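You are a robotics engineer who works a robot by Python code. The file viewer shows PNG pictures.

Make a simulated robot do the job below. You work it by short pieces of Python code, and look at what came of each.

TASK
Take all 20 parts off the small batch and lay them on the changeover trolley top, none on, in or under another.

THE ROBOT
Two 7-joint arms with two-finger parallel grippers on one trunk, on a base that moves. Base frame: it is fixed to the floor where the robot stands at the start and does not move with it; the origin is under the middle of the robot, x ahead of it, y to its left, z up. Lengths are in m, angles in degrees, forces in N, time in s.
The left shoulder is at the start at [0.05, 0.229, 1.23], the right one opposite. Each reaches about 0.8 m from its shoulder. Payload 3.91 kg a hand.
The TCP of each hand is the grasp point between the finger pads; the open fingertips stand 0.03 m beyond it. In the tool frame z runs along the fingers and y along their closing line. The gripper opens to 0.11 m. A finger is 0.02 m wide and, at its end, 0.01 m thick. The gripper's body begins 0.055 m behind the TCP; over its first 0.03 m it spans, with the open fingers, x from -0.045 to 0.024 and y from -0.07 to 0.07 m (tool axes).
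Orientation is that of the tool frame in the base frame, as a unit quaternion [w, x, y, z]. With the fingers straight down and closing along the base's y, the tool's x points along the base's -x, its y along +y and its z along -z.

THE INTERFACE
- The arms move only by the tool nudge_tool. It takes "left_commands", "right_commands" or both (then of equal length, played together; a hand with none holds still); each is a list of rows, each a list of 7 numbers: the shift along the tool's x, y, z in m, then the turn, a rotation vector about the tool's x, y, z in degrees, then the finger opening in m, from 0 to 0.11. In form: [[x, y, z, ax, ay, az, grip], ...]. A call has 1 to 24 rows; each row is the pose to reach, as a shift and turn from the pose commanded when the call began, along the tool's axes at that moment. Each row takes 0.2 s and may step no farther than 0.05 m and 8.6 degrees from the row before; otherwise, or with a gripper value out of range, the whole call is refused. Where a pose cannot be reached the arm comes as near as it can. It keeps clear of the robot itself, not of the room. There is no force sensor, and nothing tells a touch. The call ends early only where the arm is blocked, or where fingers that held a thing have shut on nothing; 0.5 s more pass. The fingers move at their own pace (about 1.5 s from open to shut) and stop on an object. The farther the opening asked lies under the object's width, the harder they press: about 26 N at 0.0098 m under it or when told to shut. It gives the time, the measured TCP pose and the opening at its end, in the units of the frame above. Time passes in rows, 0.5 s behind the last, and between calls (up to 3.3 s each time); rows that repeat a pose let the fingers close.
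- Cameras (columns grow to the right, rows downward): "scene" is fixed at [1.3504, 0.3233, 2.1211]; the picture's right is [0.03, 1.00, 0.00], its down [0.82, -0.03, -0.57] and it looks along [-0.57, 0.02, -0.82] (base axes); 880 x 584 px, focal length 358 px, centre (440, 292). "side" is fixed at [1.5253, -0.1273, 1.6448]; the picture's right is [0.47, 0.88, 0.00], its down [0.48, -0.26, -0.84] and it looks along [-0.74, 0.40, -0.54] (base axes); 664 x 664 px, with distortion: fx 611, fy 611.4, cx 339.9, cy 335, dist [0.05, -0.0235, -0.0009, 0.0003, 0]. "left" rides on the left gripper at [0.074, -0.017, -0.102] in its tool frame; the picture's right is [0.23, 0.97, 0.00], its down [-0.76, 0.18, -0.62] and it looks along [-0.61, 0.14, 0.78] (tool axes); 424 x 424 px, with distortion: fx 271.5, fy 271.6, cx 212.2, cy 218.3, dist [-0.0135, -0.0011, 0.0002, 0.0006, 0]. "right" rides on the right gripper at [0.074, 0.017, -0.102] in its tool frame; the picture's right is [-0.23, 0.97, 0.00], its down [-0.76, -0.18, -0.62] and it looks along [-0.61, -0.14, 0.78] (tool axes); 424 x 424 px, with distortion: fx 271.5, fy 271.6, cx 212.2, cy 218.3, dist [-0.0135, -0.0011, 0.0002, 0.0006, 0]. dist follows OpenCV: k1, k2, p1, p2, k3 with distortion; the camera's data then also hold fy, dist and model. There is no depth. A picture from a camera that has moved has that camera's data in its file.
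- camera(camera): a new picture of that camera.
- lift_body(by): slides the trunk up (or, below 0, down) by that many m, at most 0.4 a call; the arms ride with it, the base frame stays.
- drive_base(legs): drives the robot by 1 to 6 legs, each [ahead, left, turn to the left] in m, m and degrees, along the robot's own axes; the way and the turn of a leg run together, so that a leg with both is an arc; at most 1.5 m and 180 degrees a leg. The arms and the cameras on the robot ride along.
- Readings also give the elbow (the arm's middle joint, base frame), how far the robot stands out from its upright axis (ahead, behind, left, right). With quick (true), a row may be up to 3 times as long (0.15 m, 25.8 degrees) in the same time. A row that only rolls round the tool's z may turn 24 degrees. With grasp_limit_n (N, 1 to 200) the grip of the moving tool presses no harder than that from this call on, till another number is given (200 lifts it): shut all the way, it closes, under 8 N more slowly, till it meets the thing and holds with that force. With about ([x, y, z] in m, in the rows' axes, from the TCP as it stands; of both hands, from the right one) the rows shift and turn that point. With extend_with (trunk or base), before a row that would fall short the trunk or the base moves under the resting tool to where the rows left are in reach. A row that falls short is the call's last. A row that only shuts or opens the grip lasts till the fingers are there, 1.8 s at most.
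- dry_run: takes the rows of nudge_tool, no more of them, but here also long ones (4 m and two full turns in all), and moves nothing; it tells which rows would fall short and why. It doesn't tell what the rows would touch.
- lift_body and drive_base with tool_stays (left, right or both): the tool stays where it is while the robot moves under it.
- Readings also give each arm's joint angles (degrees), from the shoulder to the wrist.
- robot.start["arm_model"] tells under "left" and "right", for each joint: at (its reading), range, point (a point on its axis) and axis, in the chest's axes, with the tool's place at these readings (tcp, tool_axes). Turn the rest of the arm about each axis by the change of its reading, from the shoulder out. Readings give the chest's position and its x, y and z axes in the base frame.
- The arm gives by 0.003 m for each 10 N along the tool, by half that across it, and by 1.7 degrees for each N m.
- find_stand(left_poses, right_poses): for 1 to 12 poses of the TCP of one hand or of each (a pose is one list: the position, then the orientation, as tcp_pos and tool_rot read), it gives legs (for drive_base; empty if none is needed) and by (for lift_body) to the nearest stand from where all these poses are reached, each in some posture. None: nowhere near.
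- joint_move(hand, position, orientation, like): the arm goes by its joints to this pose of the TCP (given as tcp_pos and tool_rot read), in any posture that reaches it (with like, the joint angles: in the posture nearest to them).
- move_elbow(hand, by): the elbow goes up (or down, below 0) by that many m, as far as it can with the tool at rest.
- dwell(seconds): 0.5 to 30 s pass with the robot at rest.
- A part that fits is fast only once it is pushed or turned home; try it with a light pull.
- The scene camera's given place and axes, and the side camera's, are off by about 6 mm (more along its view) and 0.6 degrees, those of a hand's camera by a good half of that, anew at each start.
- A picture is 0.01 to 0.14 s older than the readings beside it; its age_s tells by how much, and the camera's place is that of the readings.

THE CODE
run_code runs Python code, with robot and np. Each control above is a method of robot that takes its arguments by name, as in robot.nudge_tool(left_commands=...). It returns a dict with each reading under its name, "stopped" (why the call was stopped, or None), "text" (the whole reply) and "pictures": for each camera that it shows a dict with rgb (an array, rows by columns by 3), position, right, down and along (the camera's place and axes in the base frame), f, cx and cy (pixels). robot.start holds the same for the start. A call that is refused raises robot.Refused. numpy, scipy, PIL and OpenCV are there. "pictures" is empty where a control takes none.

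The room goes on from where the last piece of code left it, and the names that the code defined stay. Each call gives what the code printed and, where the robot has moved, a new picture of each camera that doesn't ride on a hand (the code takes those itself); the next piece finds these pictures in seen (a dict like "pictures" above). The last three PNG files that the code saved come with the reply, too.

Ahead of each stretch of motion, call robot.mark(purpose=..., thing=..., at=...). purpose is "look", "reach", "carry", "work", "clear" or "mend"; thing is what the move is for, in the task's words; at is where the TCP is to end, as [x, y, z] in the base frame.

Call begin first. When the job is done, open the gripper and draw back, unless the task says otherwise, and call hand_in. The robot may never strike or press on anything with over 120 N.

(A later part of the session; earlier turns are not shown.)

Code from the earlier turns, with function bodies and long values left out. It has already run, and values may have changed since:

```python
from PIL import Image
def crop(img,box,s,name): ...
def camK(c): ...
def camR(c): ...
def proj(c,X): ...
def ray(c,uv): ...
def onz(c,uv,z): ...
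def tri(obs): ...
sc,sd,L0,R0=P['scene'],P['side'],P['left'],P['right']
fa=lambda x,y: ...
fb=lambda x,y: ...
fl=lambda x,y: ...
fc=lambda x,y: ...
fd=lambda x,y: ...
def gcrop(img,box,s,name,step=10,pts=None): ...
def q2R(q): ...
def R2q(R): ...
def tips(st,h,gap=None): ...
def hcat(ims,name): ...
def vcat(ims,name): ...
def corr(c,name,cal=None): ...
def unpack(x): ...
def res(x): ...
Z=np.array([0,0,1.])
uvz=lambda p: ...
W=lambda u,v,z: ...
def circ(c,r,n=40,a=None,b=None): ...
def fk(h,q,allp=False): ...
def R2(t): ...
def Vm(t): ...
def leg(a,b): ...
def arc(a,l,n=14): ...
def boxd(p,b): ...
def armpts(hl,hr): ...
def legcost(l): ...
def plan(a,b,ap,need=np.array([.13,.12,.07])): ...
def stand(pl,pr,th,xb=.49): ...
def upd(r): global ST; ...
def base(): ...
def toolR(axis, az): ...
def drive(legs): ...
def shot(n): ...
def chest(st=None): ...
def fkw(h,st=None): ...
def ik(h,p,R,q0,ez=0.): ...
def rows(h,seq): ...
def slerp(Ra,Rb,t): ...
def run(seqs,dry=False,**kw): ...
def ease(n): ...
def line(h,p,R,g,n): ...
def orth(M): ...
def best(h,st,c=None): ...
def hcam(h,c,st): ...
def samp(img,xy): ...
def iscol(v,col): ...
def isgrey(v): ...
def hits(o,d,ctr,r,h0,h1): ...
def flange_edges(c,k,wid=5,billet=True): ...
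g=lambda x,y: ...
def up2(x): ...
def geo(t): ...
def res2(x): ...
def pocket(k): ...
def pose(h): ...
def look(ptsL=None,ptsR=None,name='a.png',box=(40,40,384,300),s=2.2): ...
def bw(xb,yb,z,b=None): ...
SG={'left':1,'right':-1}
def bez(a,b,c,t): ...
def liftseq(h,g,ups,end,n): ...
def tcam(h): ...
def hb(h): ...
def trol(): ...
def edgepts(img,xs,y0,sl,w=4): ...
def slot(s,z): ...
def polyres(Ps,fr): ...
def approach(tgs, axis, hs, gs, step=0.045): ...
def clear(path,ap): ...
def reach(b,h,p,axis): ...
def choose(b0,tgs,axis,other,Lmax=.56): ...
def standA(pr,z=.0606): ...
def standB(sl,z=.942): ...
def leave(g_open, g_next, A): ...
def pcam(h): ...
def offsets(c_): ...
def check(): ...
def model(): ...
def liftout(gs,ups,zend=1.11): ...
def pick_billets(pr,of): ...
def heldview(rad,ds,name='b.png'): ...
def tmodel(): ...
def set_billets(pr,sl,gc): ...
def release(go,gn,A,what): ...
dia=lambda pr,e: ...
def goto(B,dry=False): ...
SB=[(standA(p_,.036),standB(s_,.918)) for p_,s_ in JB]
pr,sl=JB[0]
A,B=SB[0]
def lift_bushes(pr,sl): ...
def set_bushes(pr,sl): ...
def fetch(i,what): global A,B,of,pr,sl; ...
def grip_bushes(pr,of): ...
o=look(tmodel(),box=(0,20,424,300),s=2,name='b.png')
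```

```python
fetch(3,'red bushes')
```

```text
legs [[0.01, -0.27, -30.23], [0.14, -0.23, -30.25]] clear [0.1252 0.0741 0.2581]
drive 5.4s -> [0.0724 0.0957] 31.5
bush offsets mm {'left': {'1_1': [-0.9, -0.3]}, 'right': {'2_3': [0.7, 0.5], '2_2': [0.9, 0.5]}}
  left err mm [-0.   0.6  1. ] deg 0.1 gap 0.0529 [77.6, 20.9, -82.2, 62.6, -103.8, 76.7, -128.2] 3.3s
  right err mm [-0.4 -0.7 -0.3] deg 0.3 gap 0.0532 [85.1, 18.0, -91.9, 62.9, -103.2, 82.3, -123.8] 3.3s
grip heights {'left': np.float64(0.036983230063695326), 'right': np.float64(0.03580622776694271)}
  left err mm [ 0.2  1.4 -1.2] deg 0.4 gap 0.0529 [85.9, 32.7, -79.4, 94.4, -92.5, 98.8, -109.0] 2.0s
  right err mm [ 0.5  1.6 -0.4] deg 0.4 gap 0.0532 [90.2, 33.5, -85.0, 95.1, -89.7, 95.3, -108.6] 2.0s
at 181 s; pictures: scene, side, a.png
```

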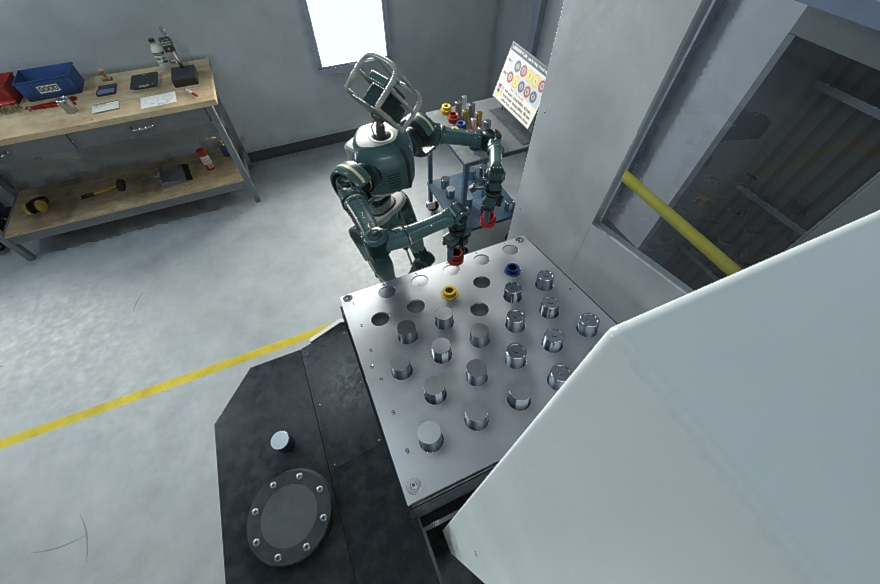

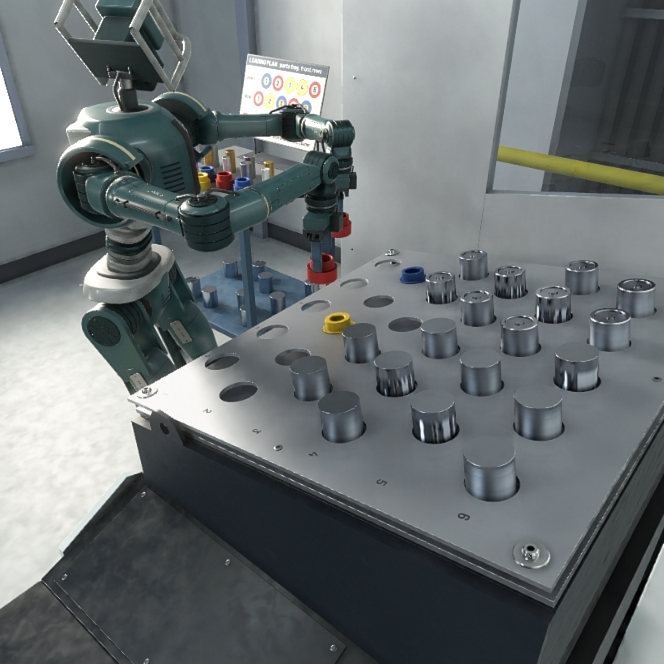

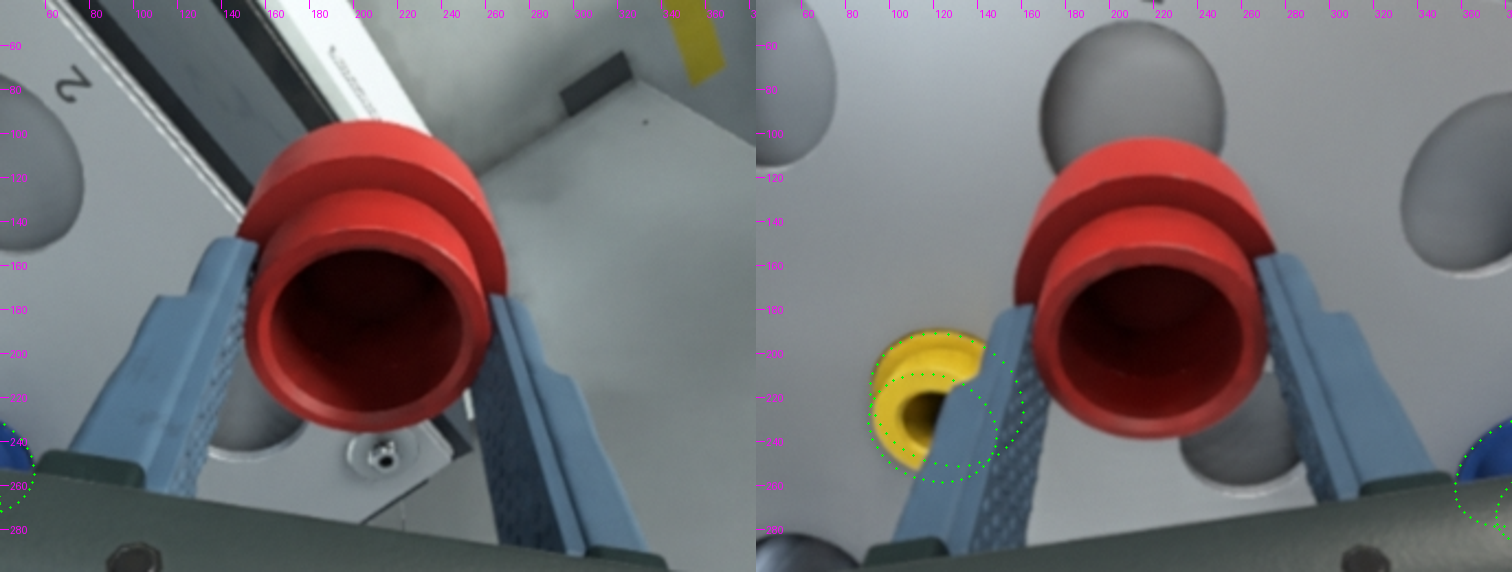

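```python
goto(B); set_bushes(pr,sl)
release([.074,.074],[.074,.074],SB[4][0],'red bushes')
o=look(tmodel(),box=(0,20,424,300),s=2,name='b.png')
```

```text
legs [[-0.14, 0.21, 25.98], [-0.03, 0.25, 25.95]] clear [0.1299 0.0728 0.2544]
drive 4.8s -> [-0.4257  0.1936] 83.7
  left err mm [1.2 1.4 2. ] deg 0.2 gap 0.0529 [70.1, 53.7, -83.0, 94.0, -102.6, 81.9, -126.4] 2.1s
  right err mm [0.8 0.4 1.3] deg 0.4 gap 0.0532 [77.8, 12.4, -92.6, 72.4, -99.6, 81.4, -117.9] 2.1s
z [np.float64(0.923500552829569), np.float64(0.9222045446214222)]
  left err mm [0.5 0.5 0. ] deg 0.2 gap 0.0744 [86.8, 37.0, -77.6, 104.5, -99.7, 95.4, -103.8] 2.7s
  right err mm [-0.8 -0.3  1.1] deg 0.3 gap 0.0741 [92.8, 37.1, -85.0, 104.2, -96.6, 92.7, -103.4] 2.7s
at 190 s; pictures: scene, side, b.png
```

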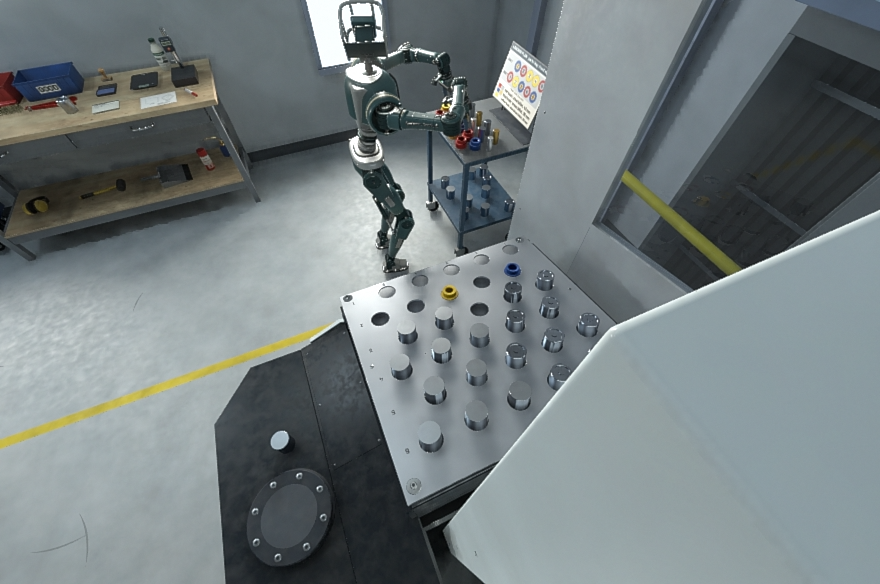

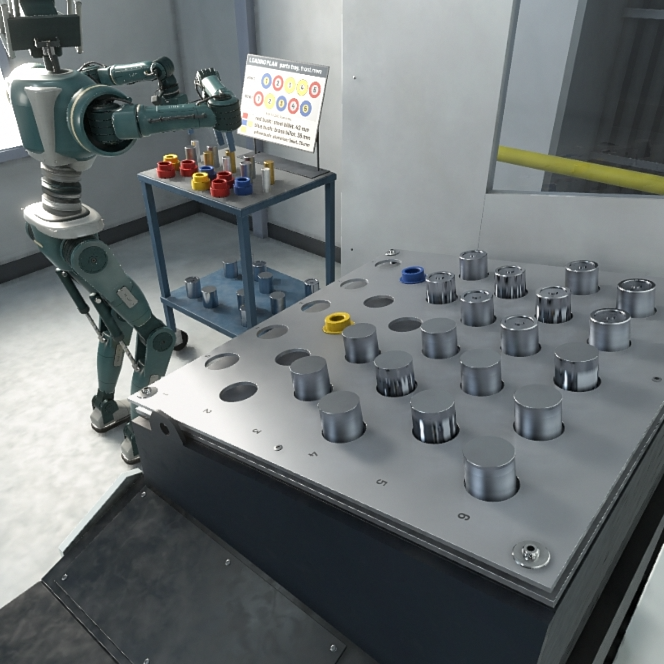

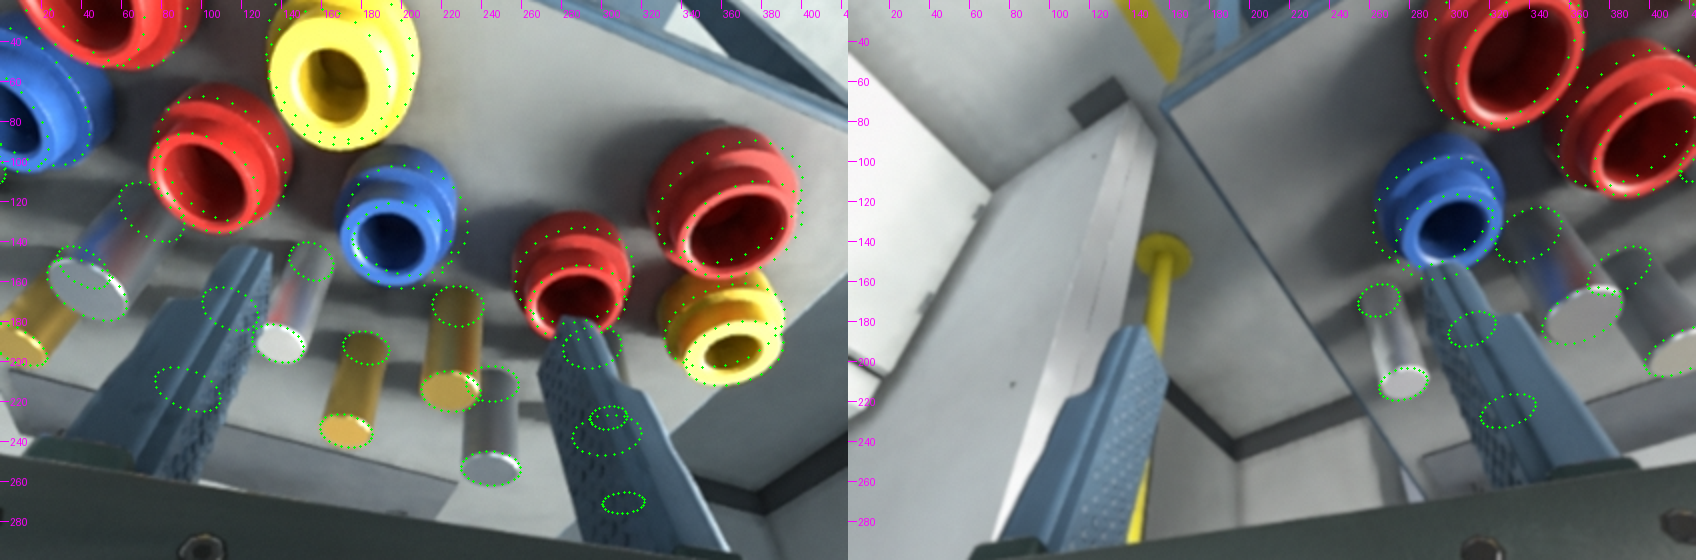

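```python
fetch(4,'blue and yellow bushes')
```

```text
legs [[0.14, -0.31, -54.83], [0.15, -0.03, -23.39]] clear [0.1101 0.0938 0.241 ]
drive 4.8s -> [0.0505 0.1681] 5.5
bush offsets mm {'left': {'2_1': [0.8, 0.4]}, 'right': {}}
  left err mm [-0.6  0.4 -0.9] deg 0.1 gap 0.053 [79.6, 30.0, -80.6, 62.0, -104.7, 79.4, -137.8] 2.6s
  right err mm [ 0.7 -1.   0.4] deg 0.2 gap 0.0533 [84.1, 12.4, -90.2, 61.7, -103.5, 80.0, -119.4] 2.6s
grip heights {'left': np.float64(0.035207217214793425), 'right': np.float64(0.036261777405605156)}
  left err mm [ 0.7 -0.6 -0.3] deg 0.3 gap 0.053 [85.1, 32.3, -78.1, 94.5, -93.3, 99.7, -108.5] 2.8s
  right err mm [-0.   0.9 -2.4] deg 0.3 gap 0.0534 [89.5, 33.7, -84.3, 95.3, -90.0, 95.3, -108.0] 2.8s
at 201 s; pictures: scene, side, a.png
```

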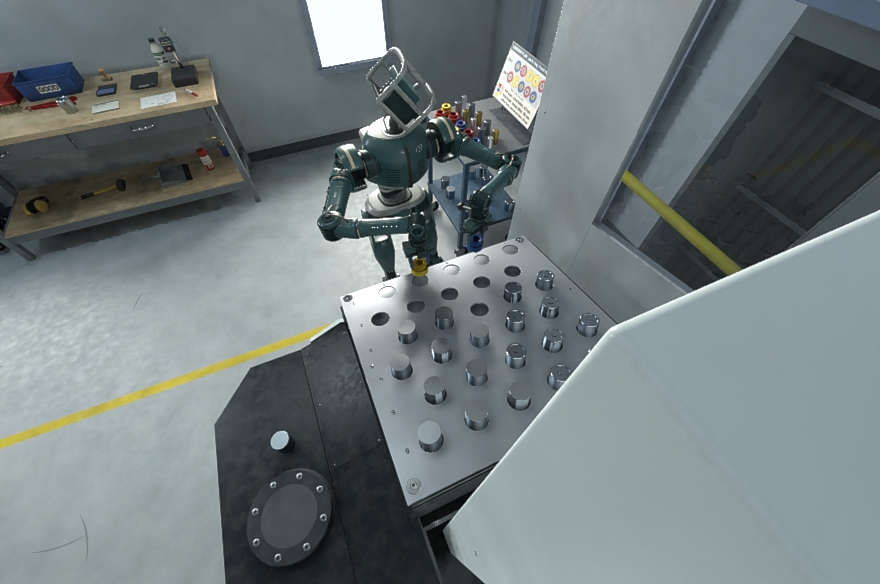

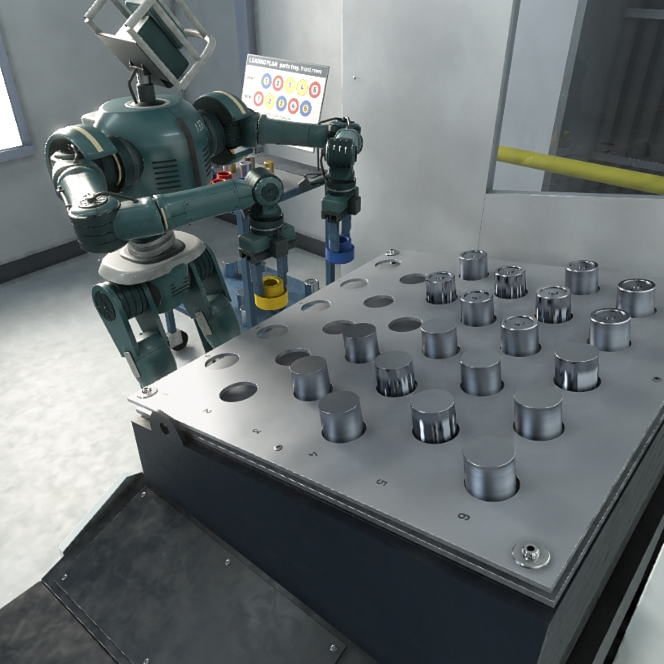

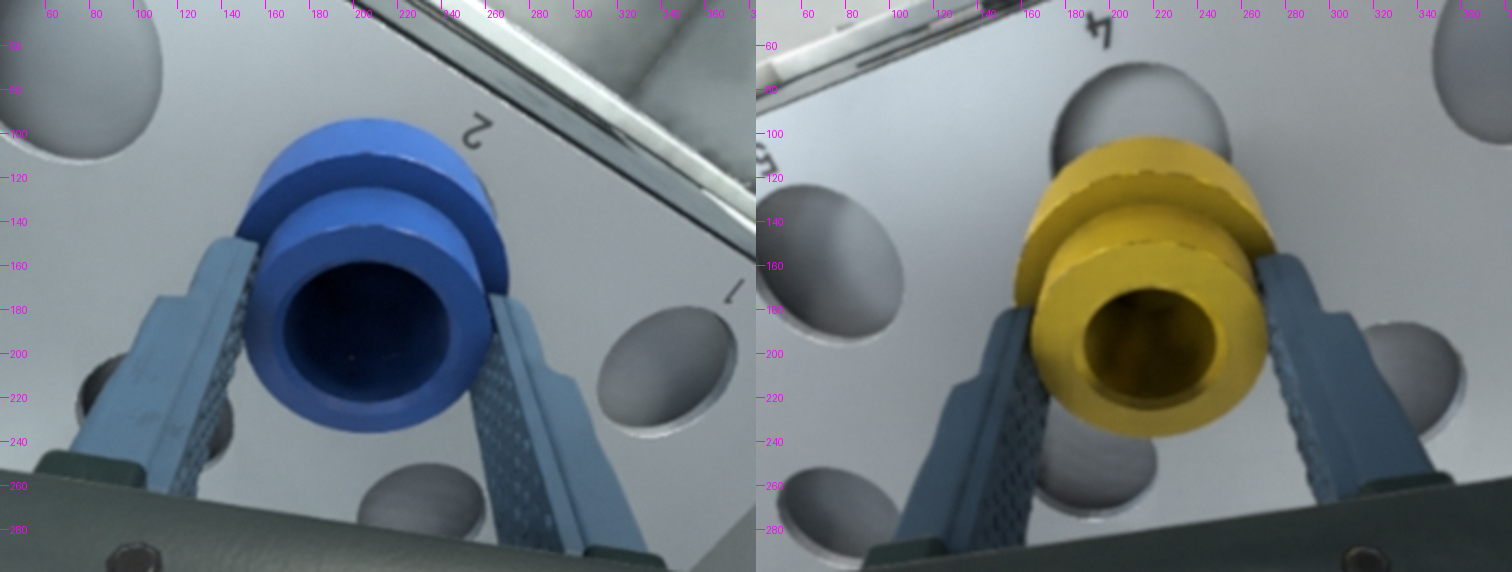

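```python
goto(B); set_bushes(pr,sl)
sq={}
for h in SG:
    p0,Ra=pose(h); end=bw(.41,.14*SG[h]+.03,1.15)
    s_=[(p0+Z*d,Ra,.074) for d in(0,.018,.052)]; a=s_[-1][0]; m=a+Z*(end[2]-a[2])*.6
    Q,L_=polyres([bez(a,m,end,t_) for t_ in np.linspace(0,1,30)],[.18,.37,.56,.75,.91,1])
    sq[h]=s_+[(q_,Ra,.11) for q_ in Q]
robot.mark(purpose='clear',thing='bushes on the trolley top',at=sq['left'][-1][0].tolist())
r=run(sq); print(r['text'])
o=look(None,box=(0,0,424,300),s=2.2,name='a.png')
s_=robot.camera(camera='side')['pictures']['side']; c_=robot.camera(camera='scene')['pictures']['scene']
hcat([gcrop(s_['rgb'],(130,125,345,225),4.5,None,0),gcrop(c_['rgb'],(415,80,540,175),6,None,0)],'b.png')
hcat([Image.fromarray(np.clip(np.abs(a_['rgb'].astype(int)-b_['rgb'])*2,0,255).astype(np.uint8)) for a_,b_ in((s_,sd),(c_,sc))],'c.png')
```

```text
legs [[-0.15, 0.02, 26.62], [-0.07, 0.24, 50.47]] clear [0.11   0.0942 0.2445]
drive 4.4s -> [-0.3221  0.207 ] 82.0
  left err mm [-0.5 -1.3  2.1] deg 0.2 gap 0.053 [67.9, 57.9, -81.4, 99.0, -103.3, 81.7, -123.7] 2.0s
  right err mm [-0.9  0.4  2.9] deg 0.3 gap 0.0534 [77.6, 11.3, -92.6, 73.9, -100.5, 81.7, -117.5] 2.0s
z [np.float64(0.922710192971566), np.float64(0.9239943348994551)]
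  left err mm [ 1.4 -0.  -1.4] deg 0.0 gap 0.1099 [99.2, 44.2, -79.8, 110.1, -78.1, 103.2, -97.1] 3.4s
  right err mm [ 0.8  1.3 -2.2] deg 0.0 gap 0.1101 [99.9, 34.3, -81.1, 106.6, -77.9, 101.2, -106.9] 3.4s
time: 210.3
left_tcp_pos: [-0.6398, 0.4268, 1.1483]
left_tool_rot: [0.0, 0.862, -0.507, -0.002]
left_finger_gap: 0.1099
left_joint angles: [99.2, 44.2, -79.8, 110.1, -78.1, 103.2, -97.1]
left_elbow: [-0.8658, 0.2373, 1.2671]
right_tcp_pos: [-0.3693, 0.4961, 1.1478]
right_tool_rot: [-0.001, 0.794, -0.608, -0.002]
right_finger_gap: 0.1101
right_joint angles: [99.9, 34.3, -81.1, 106.6, -77.9, 101.2, -106.9]
right_elbow: [-0.077, 0.4654, 1.2695]
left joints allow a turn about the tool's z of: [70.0, -270.0]
right joints allow a turn about the tool's z of: [310.0, -60.0]
trunk travel left (down, up): [-0.446, 0.057]
robot x, y, heading: [-0.3766, 0.0708, 104.1]
stands out: [0.458, 0.295, 0.494, 0.449]
chest position: [-0.376, 0.0705, 1.2255]
chest axes: [[-0.2431, 0.97, 0.0], [-0.97, -0.2431, 0.0], [0.0, 0.0, 1.0]]
at 210 s; pictures: scene, side, a.png, b.png, c.png
```

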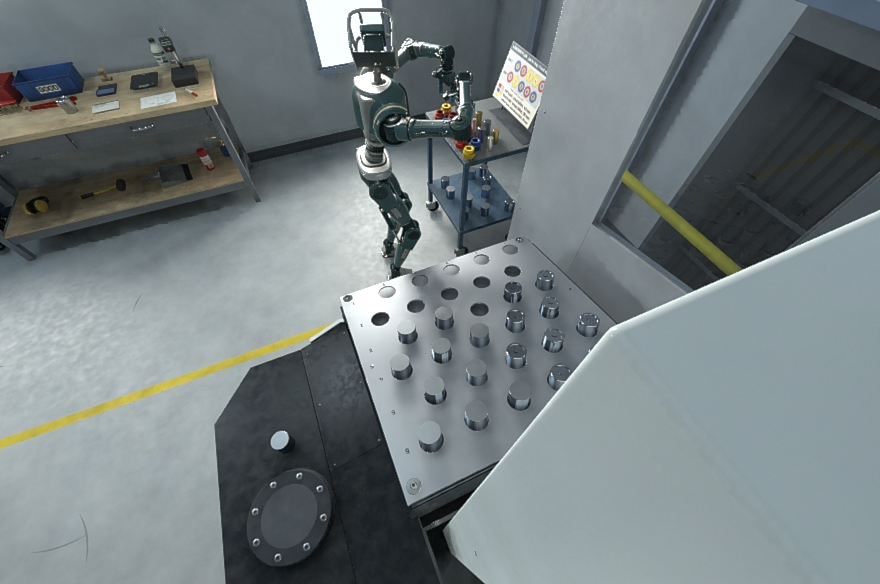

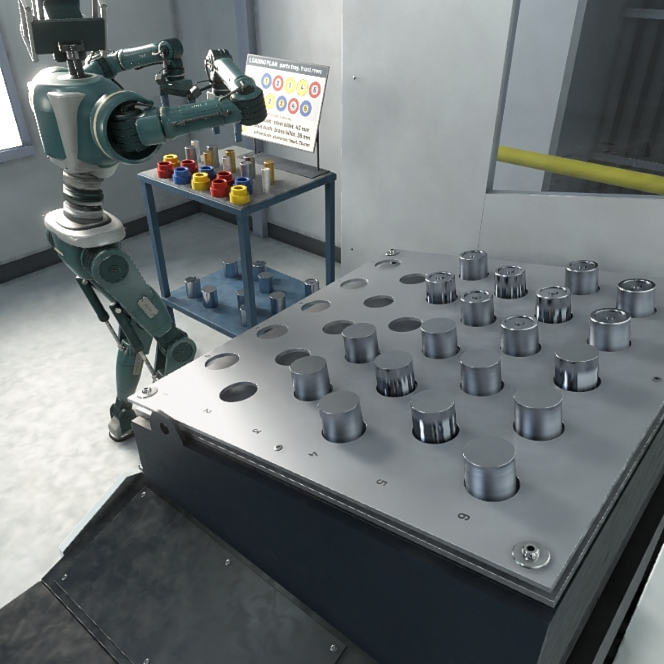

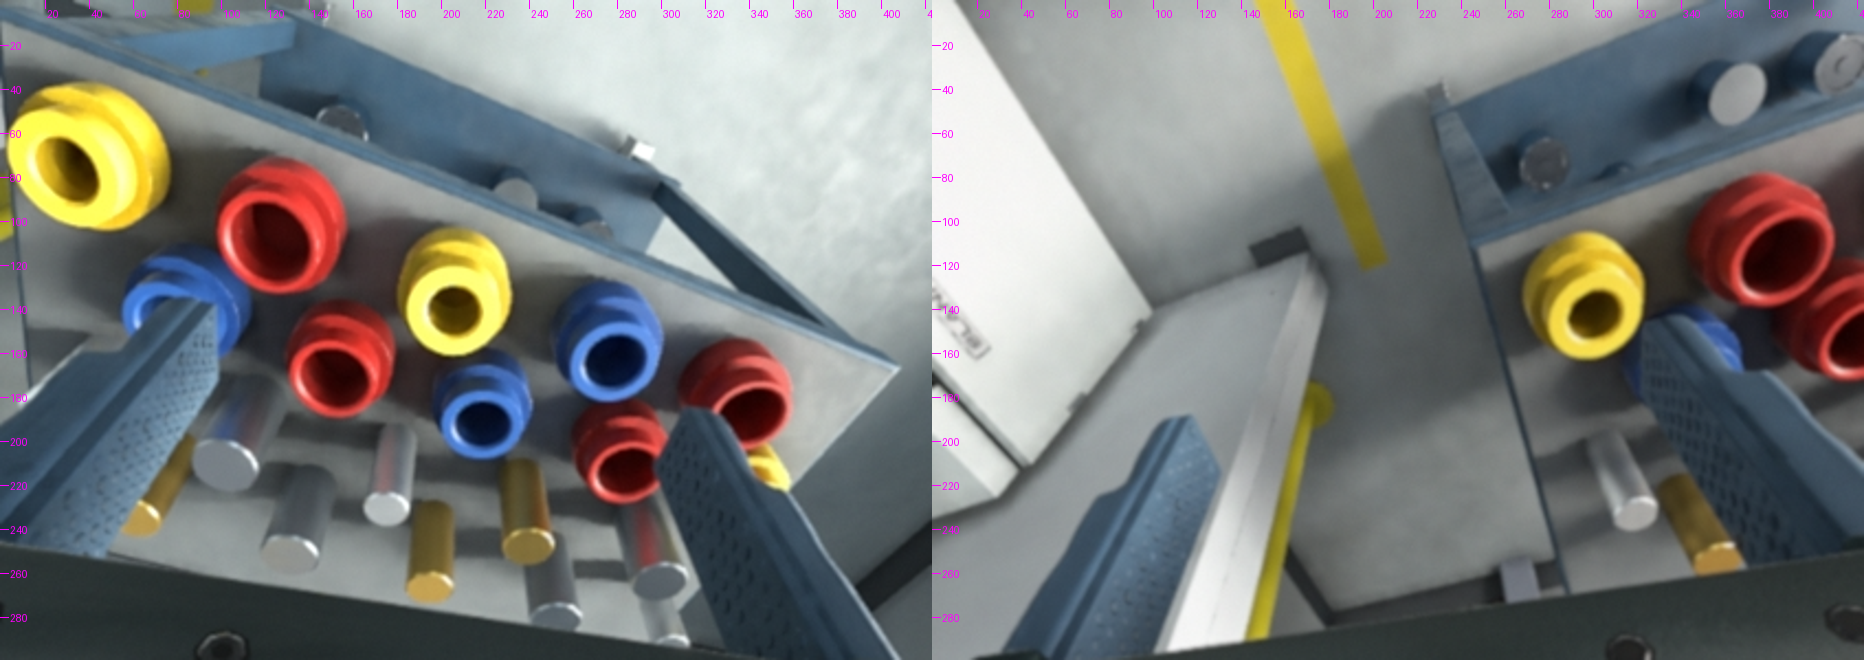

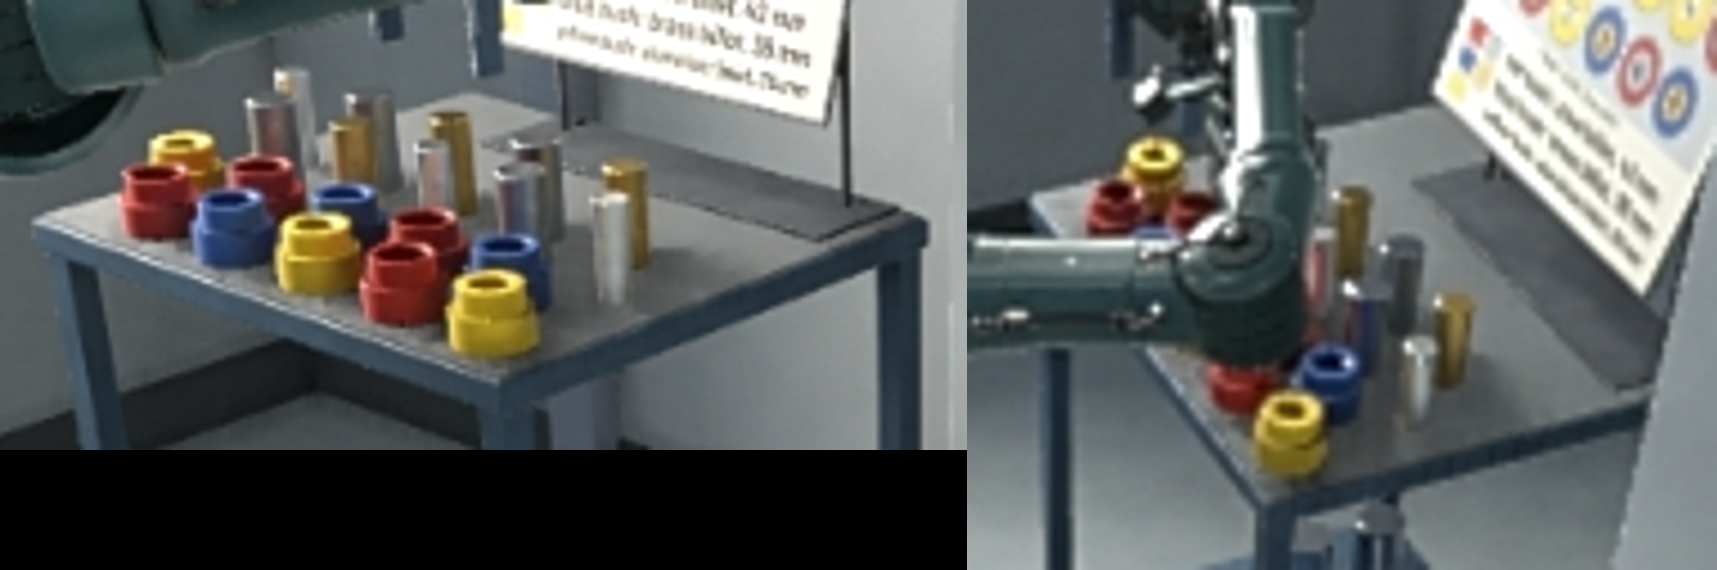

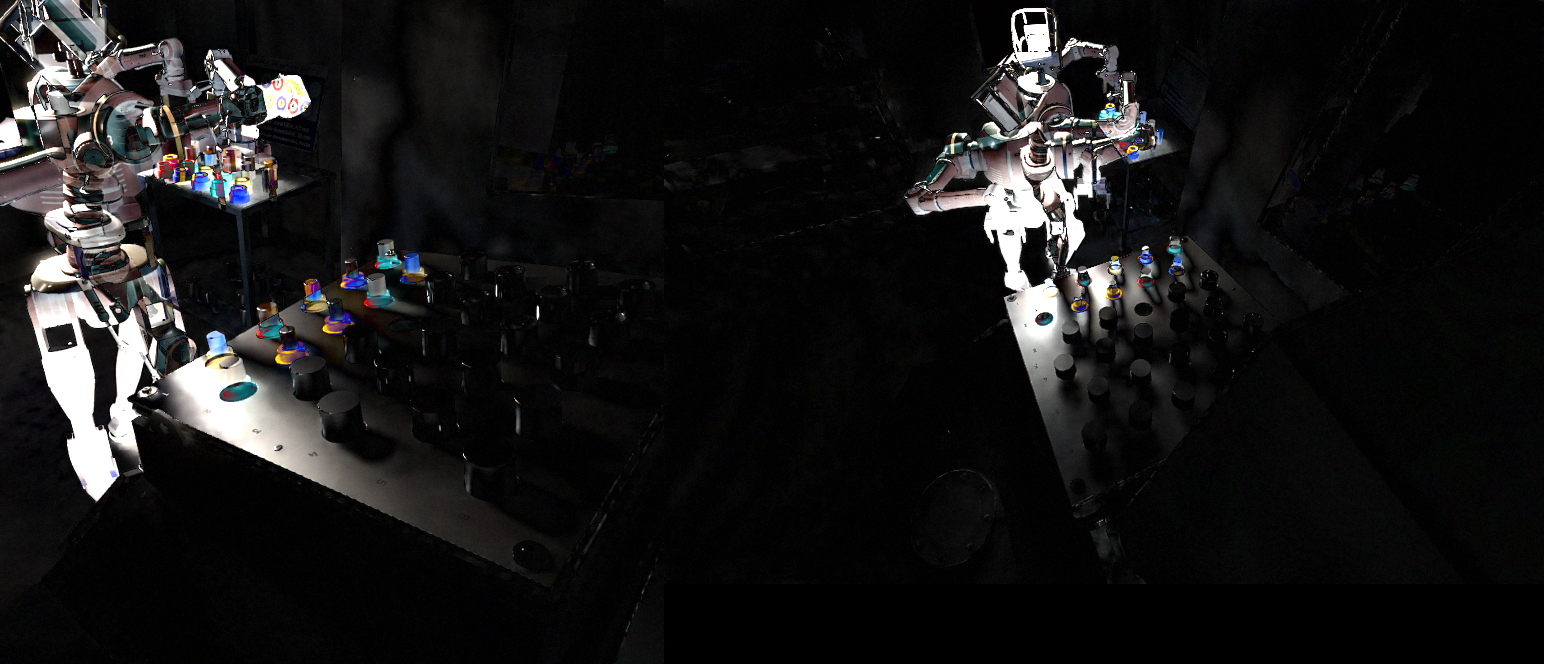

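Request:
hand_in()

```text
Handed in.
```

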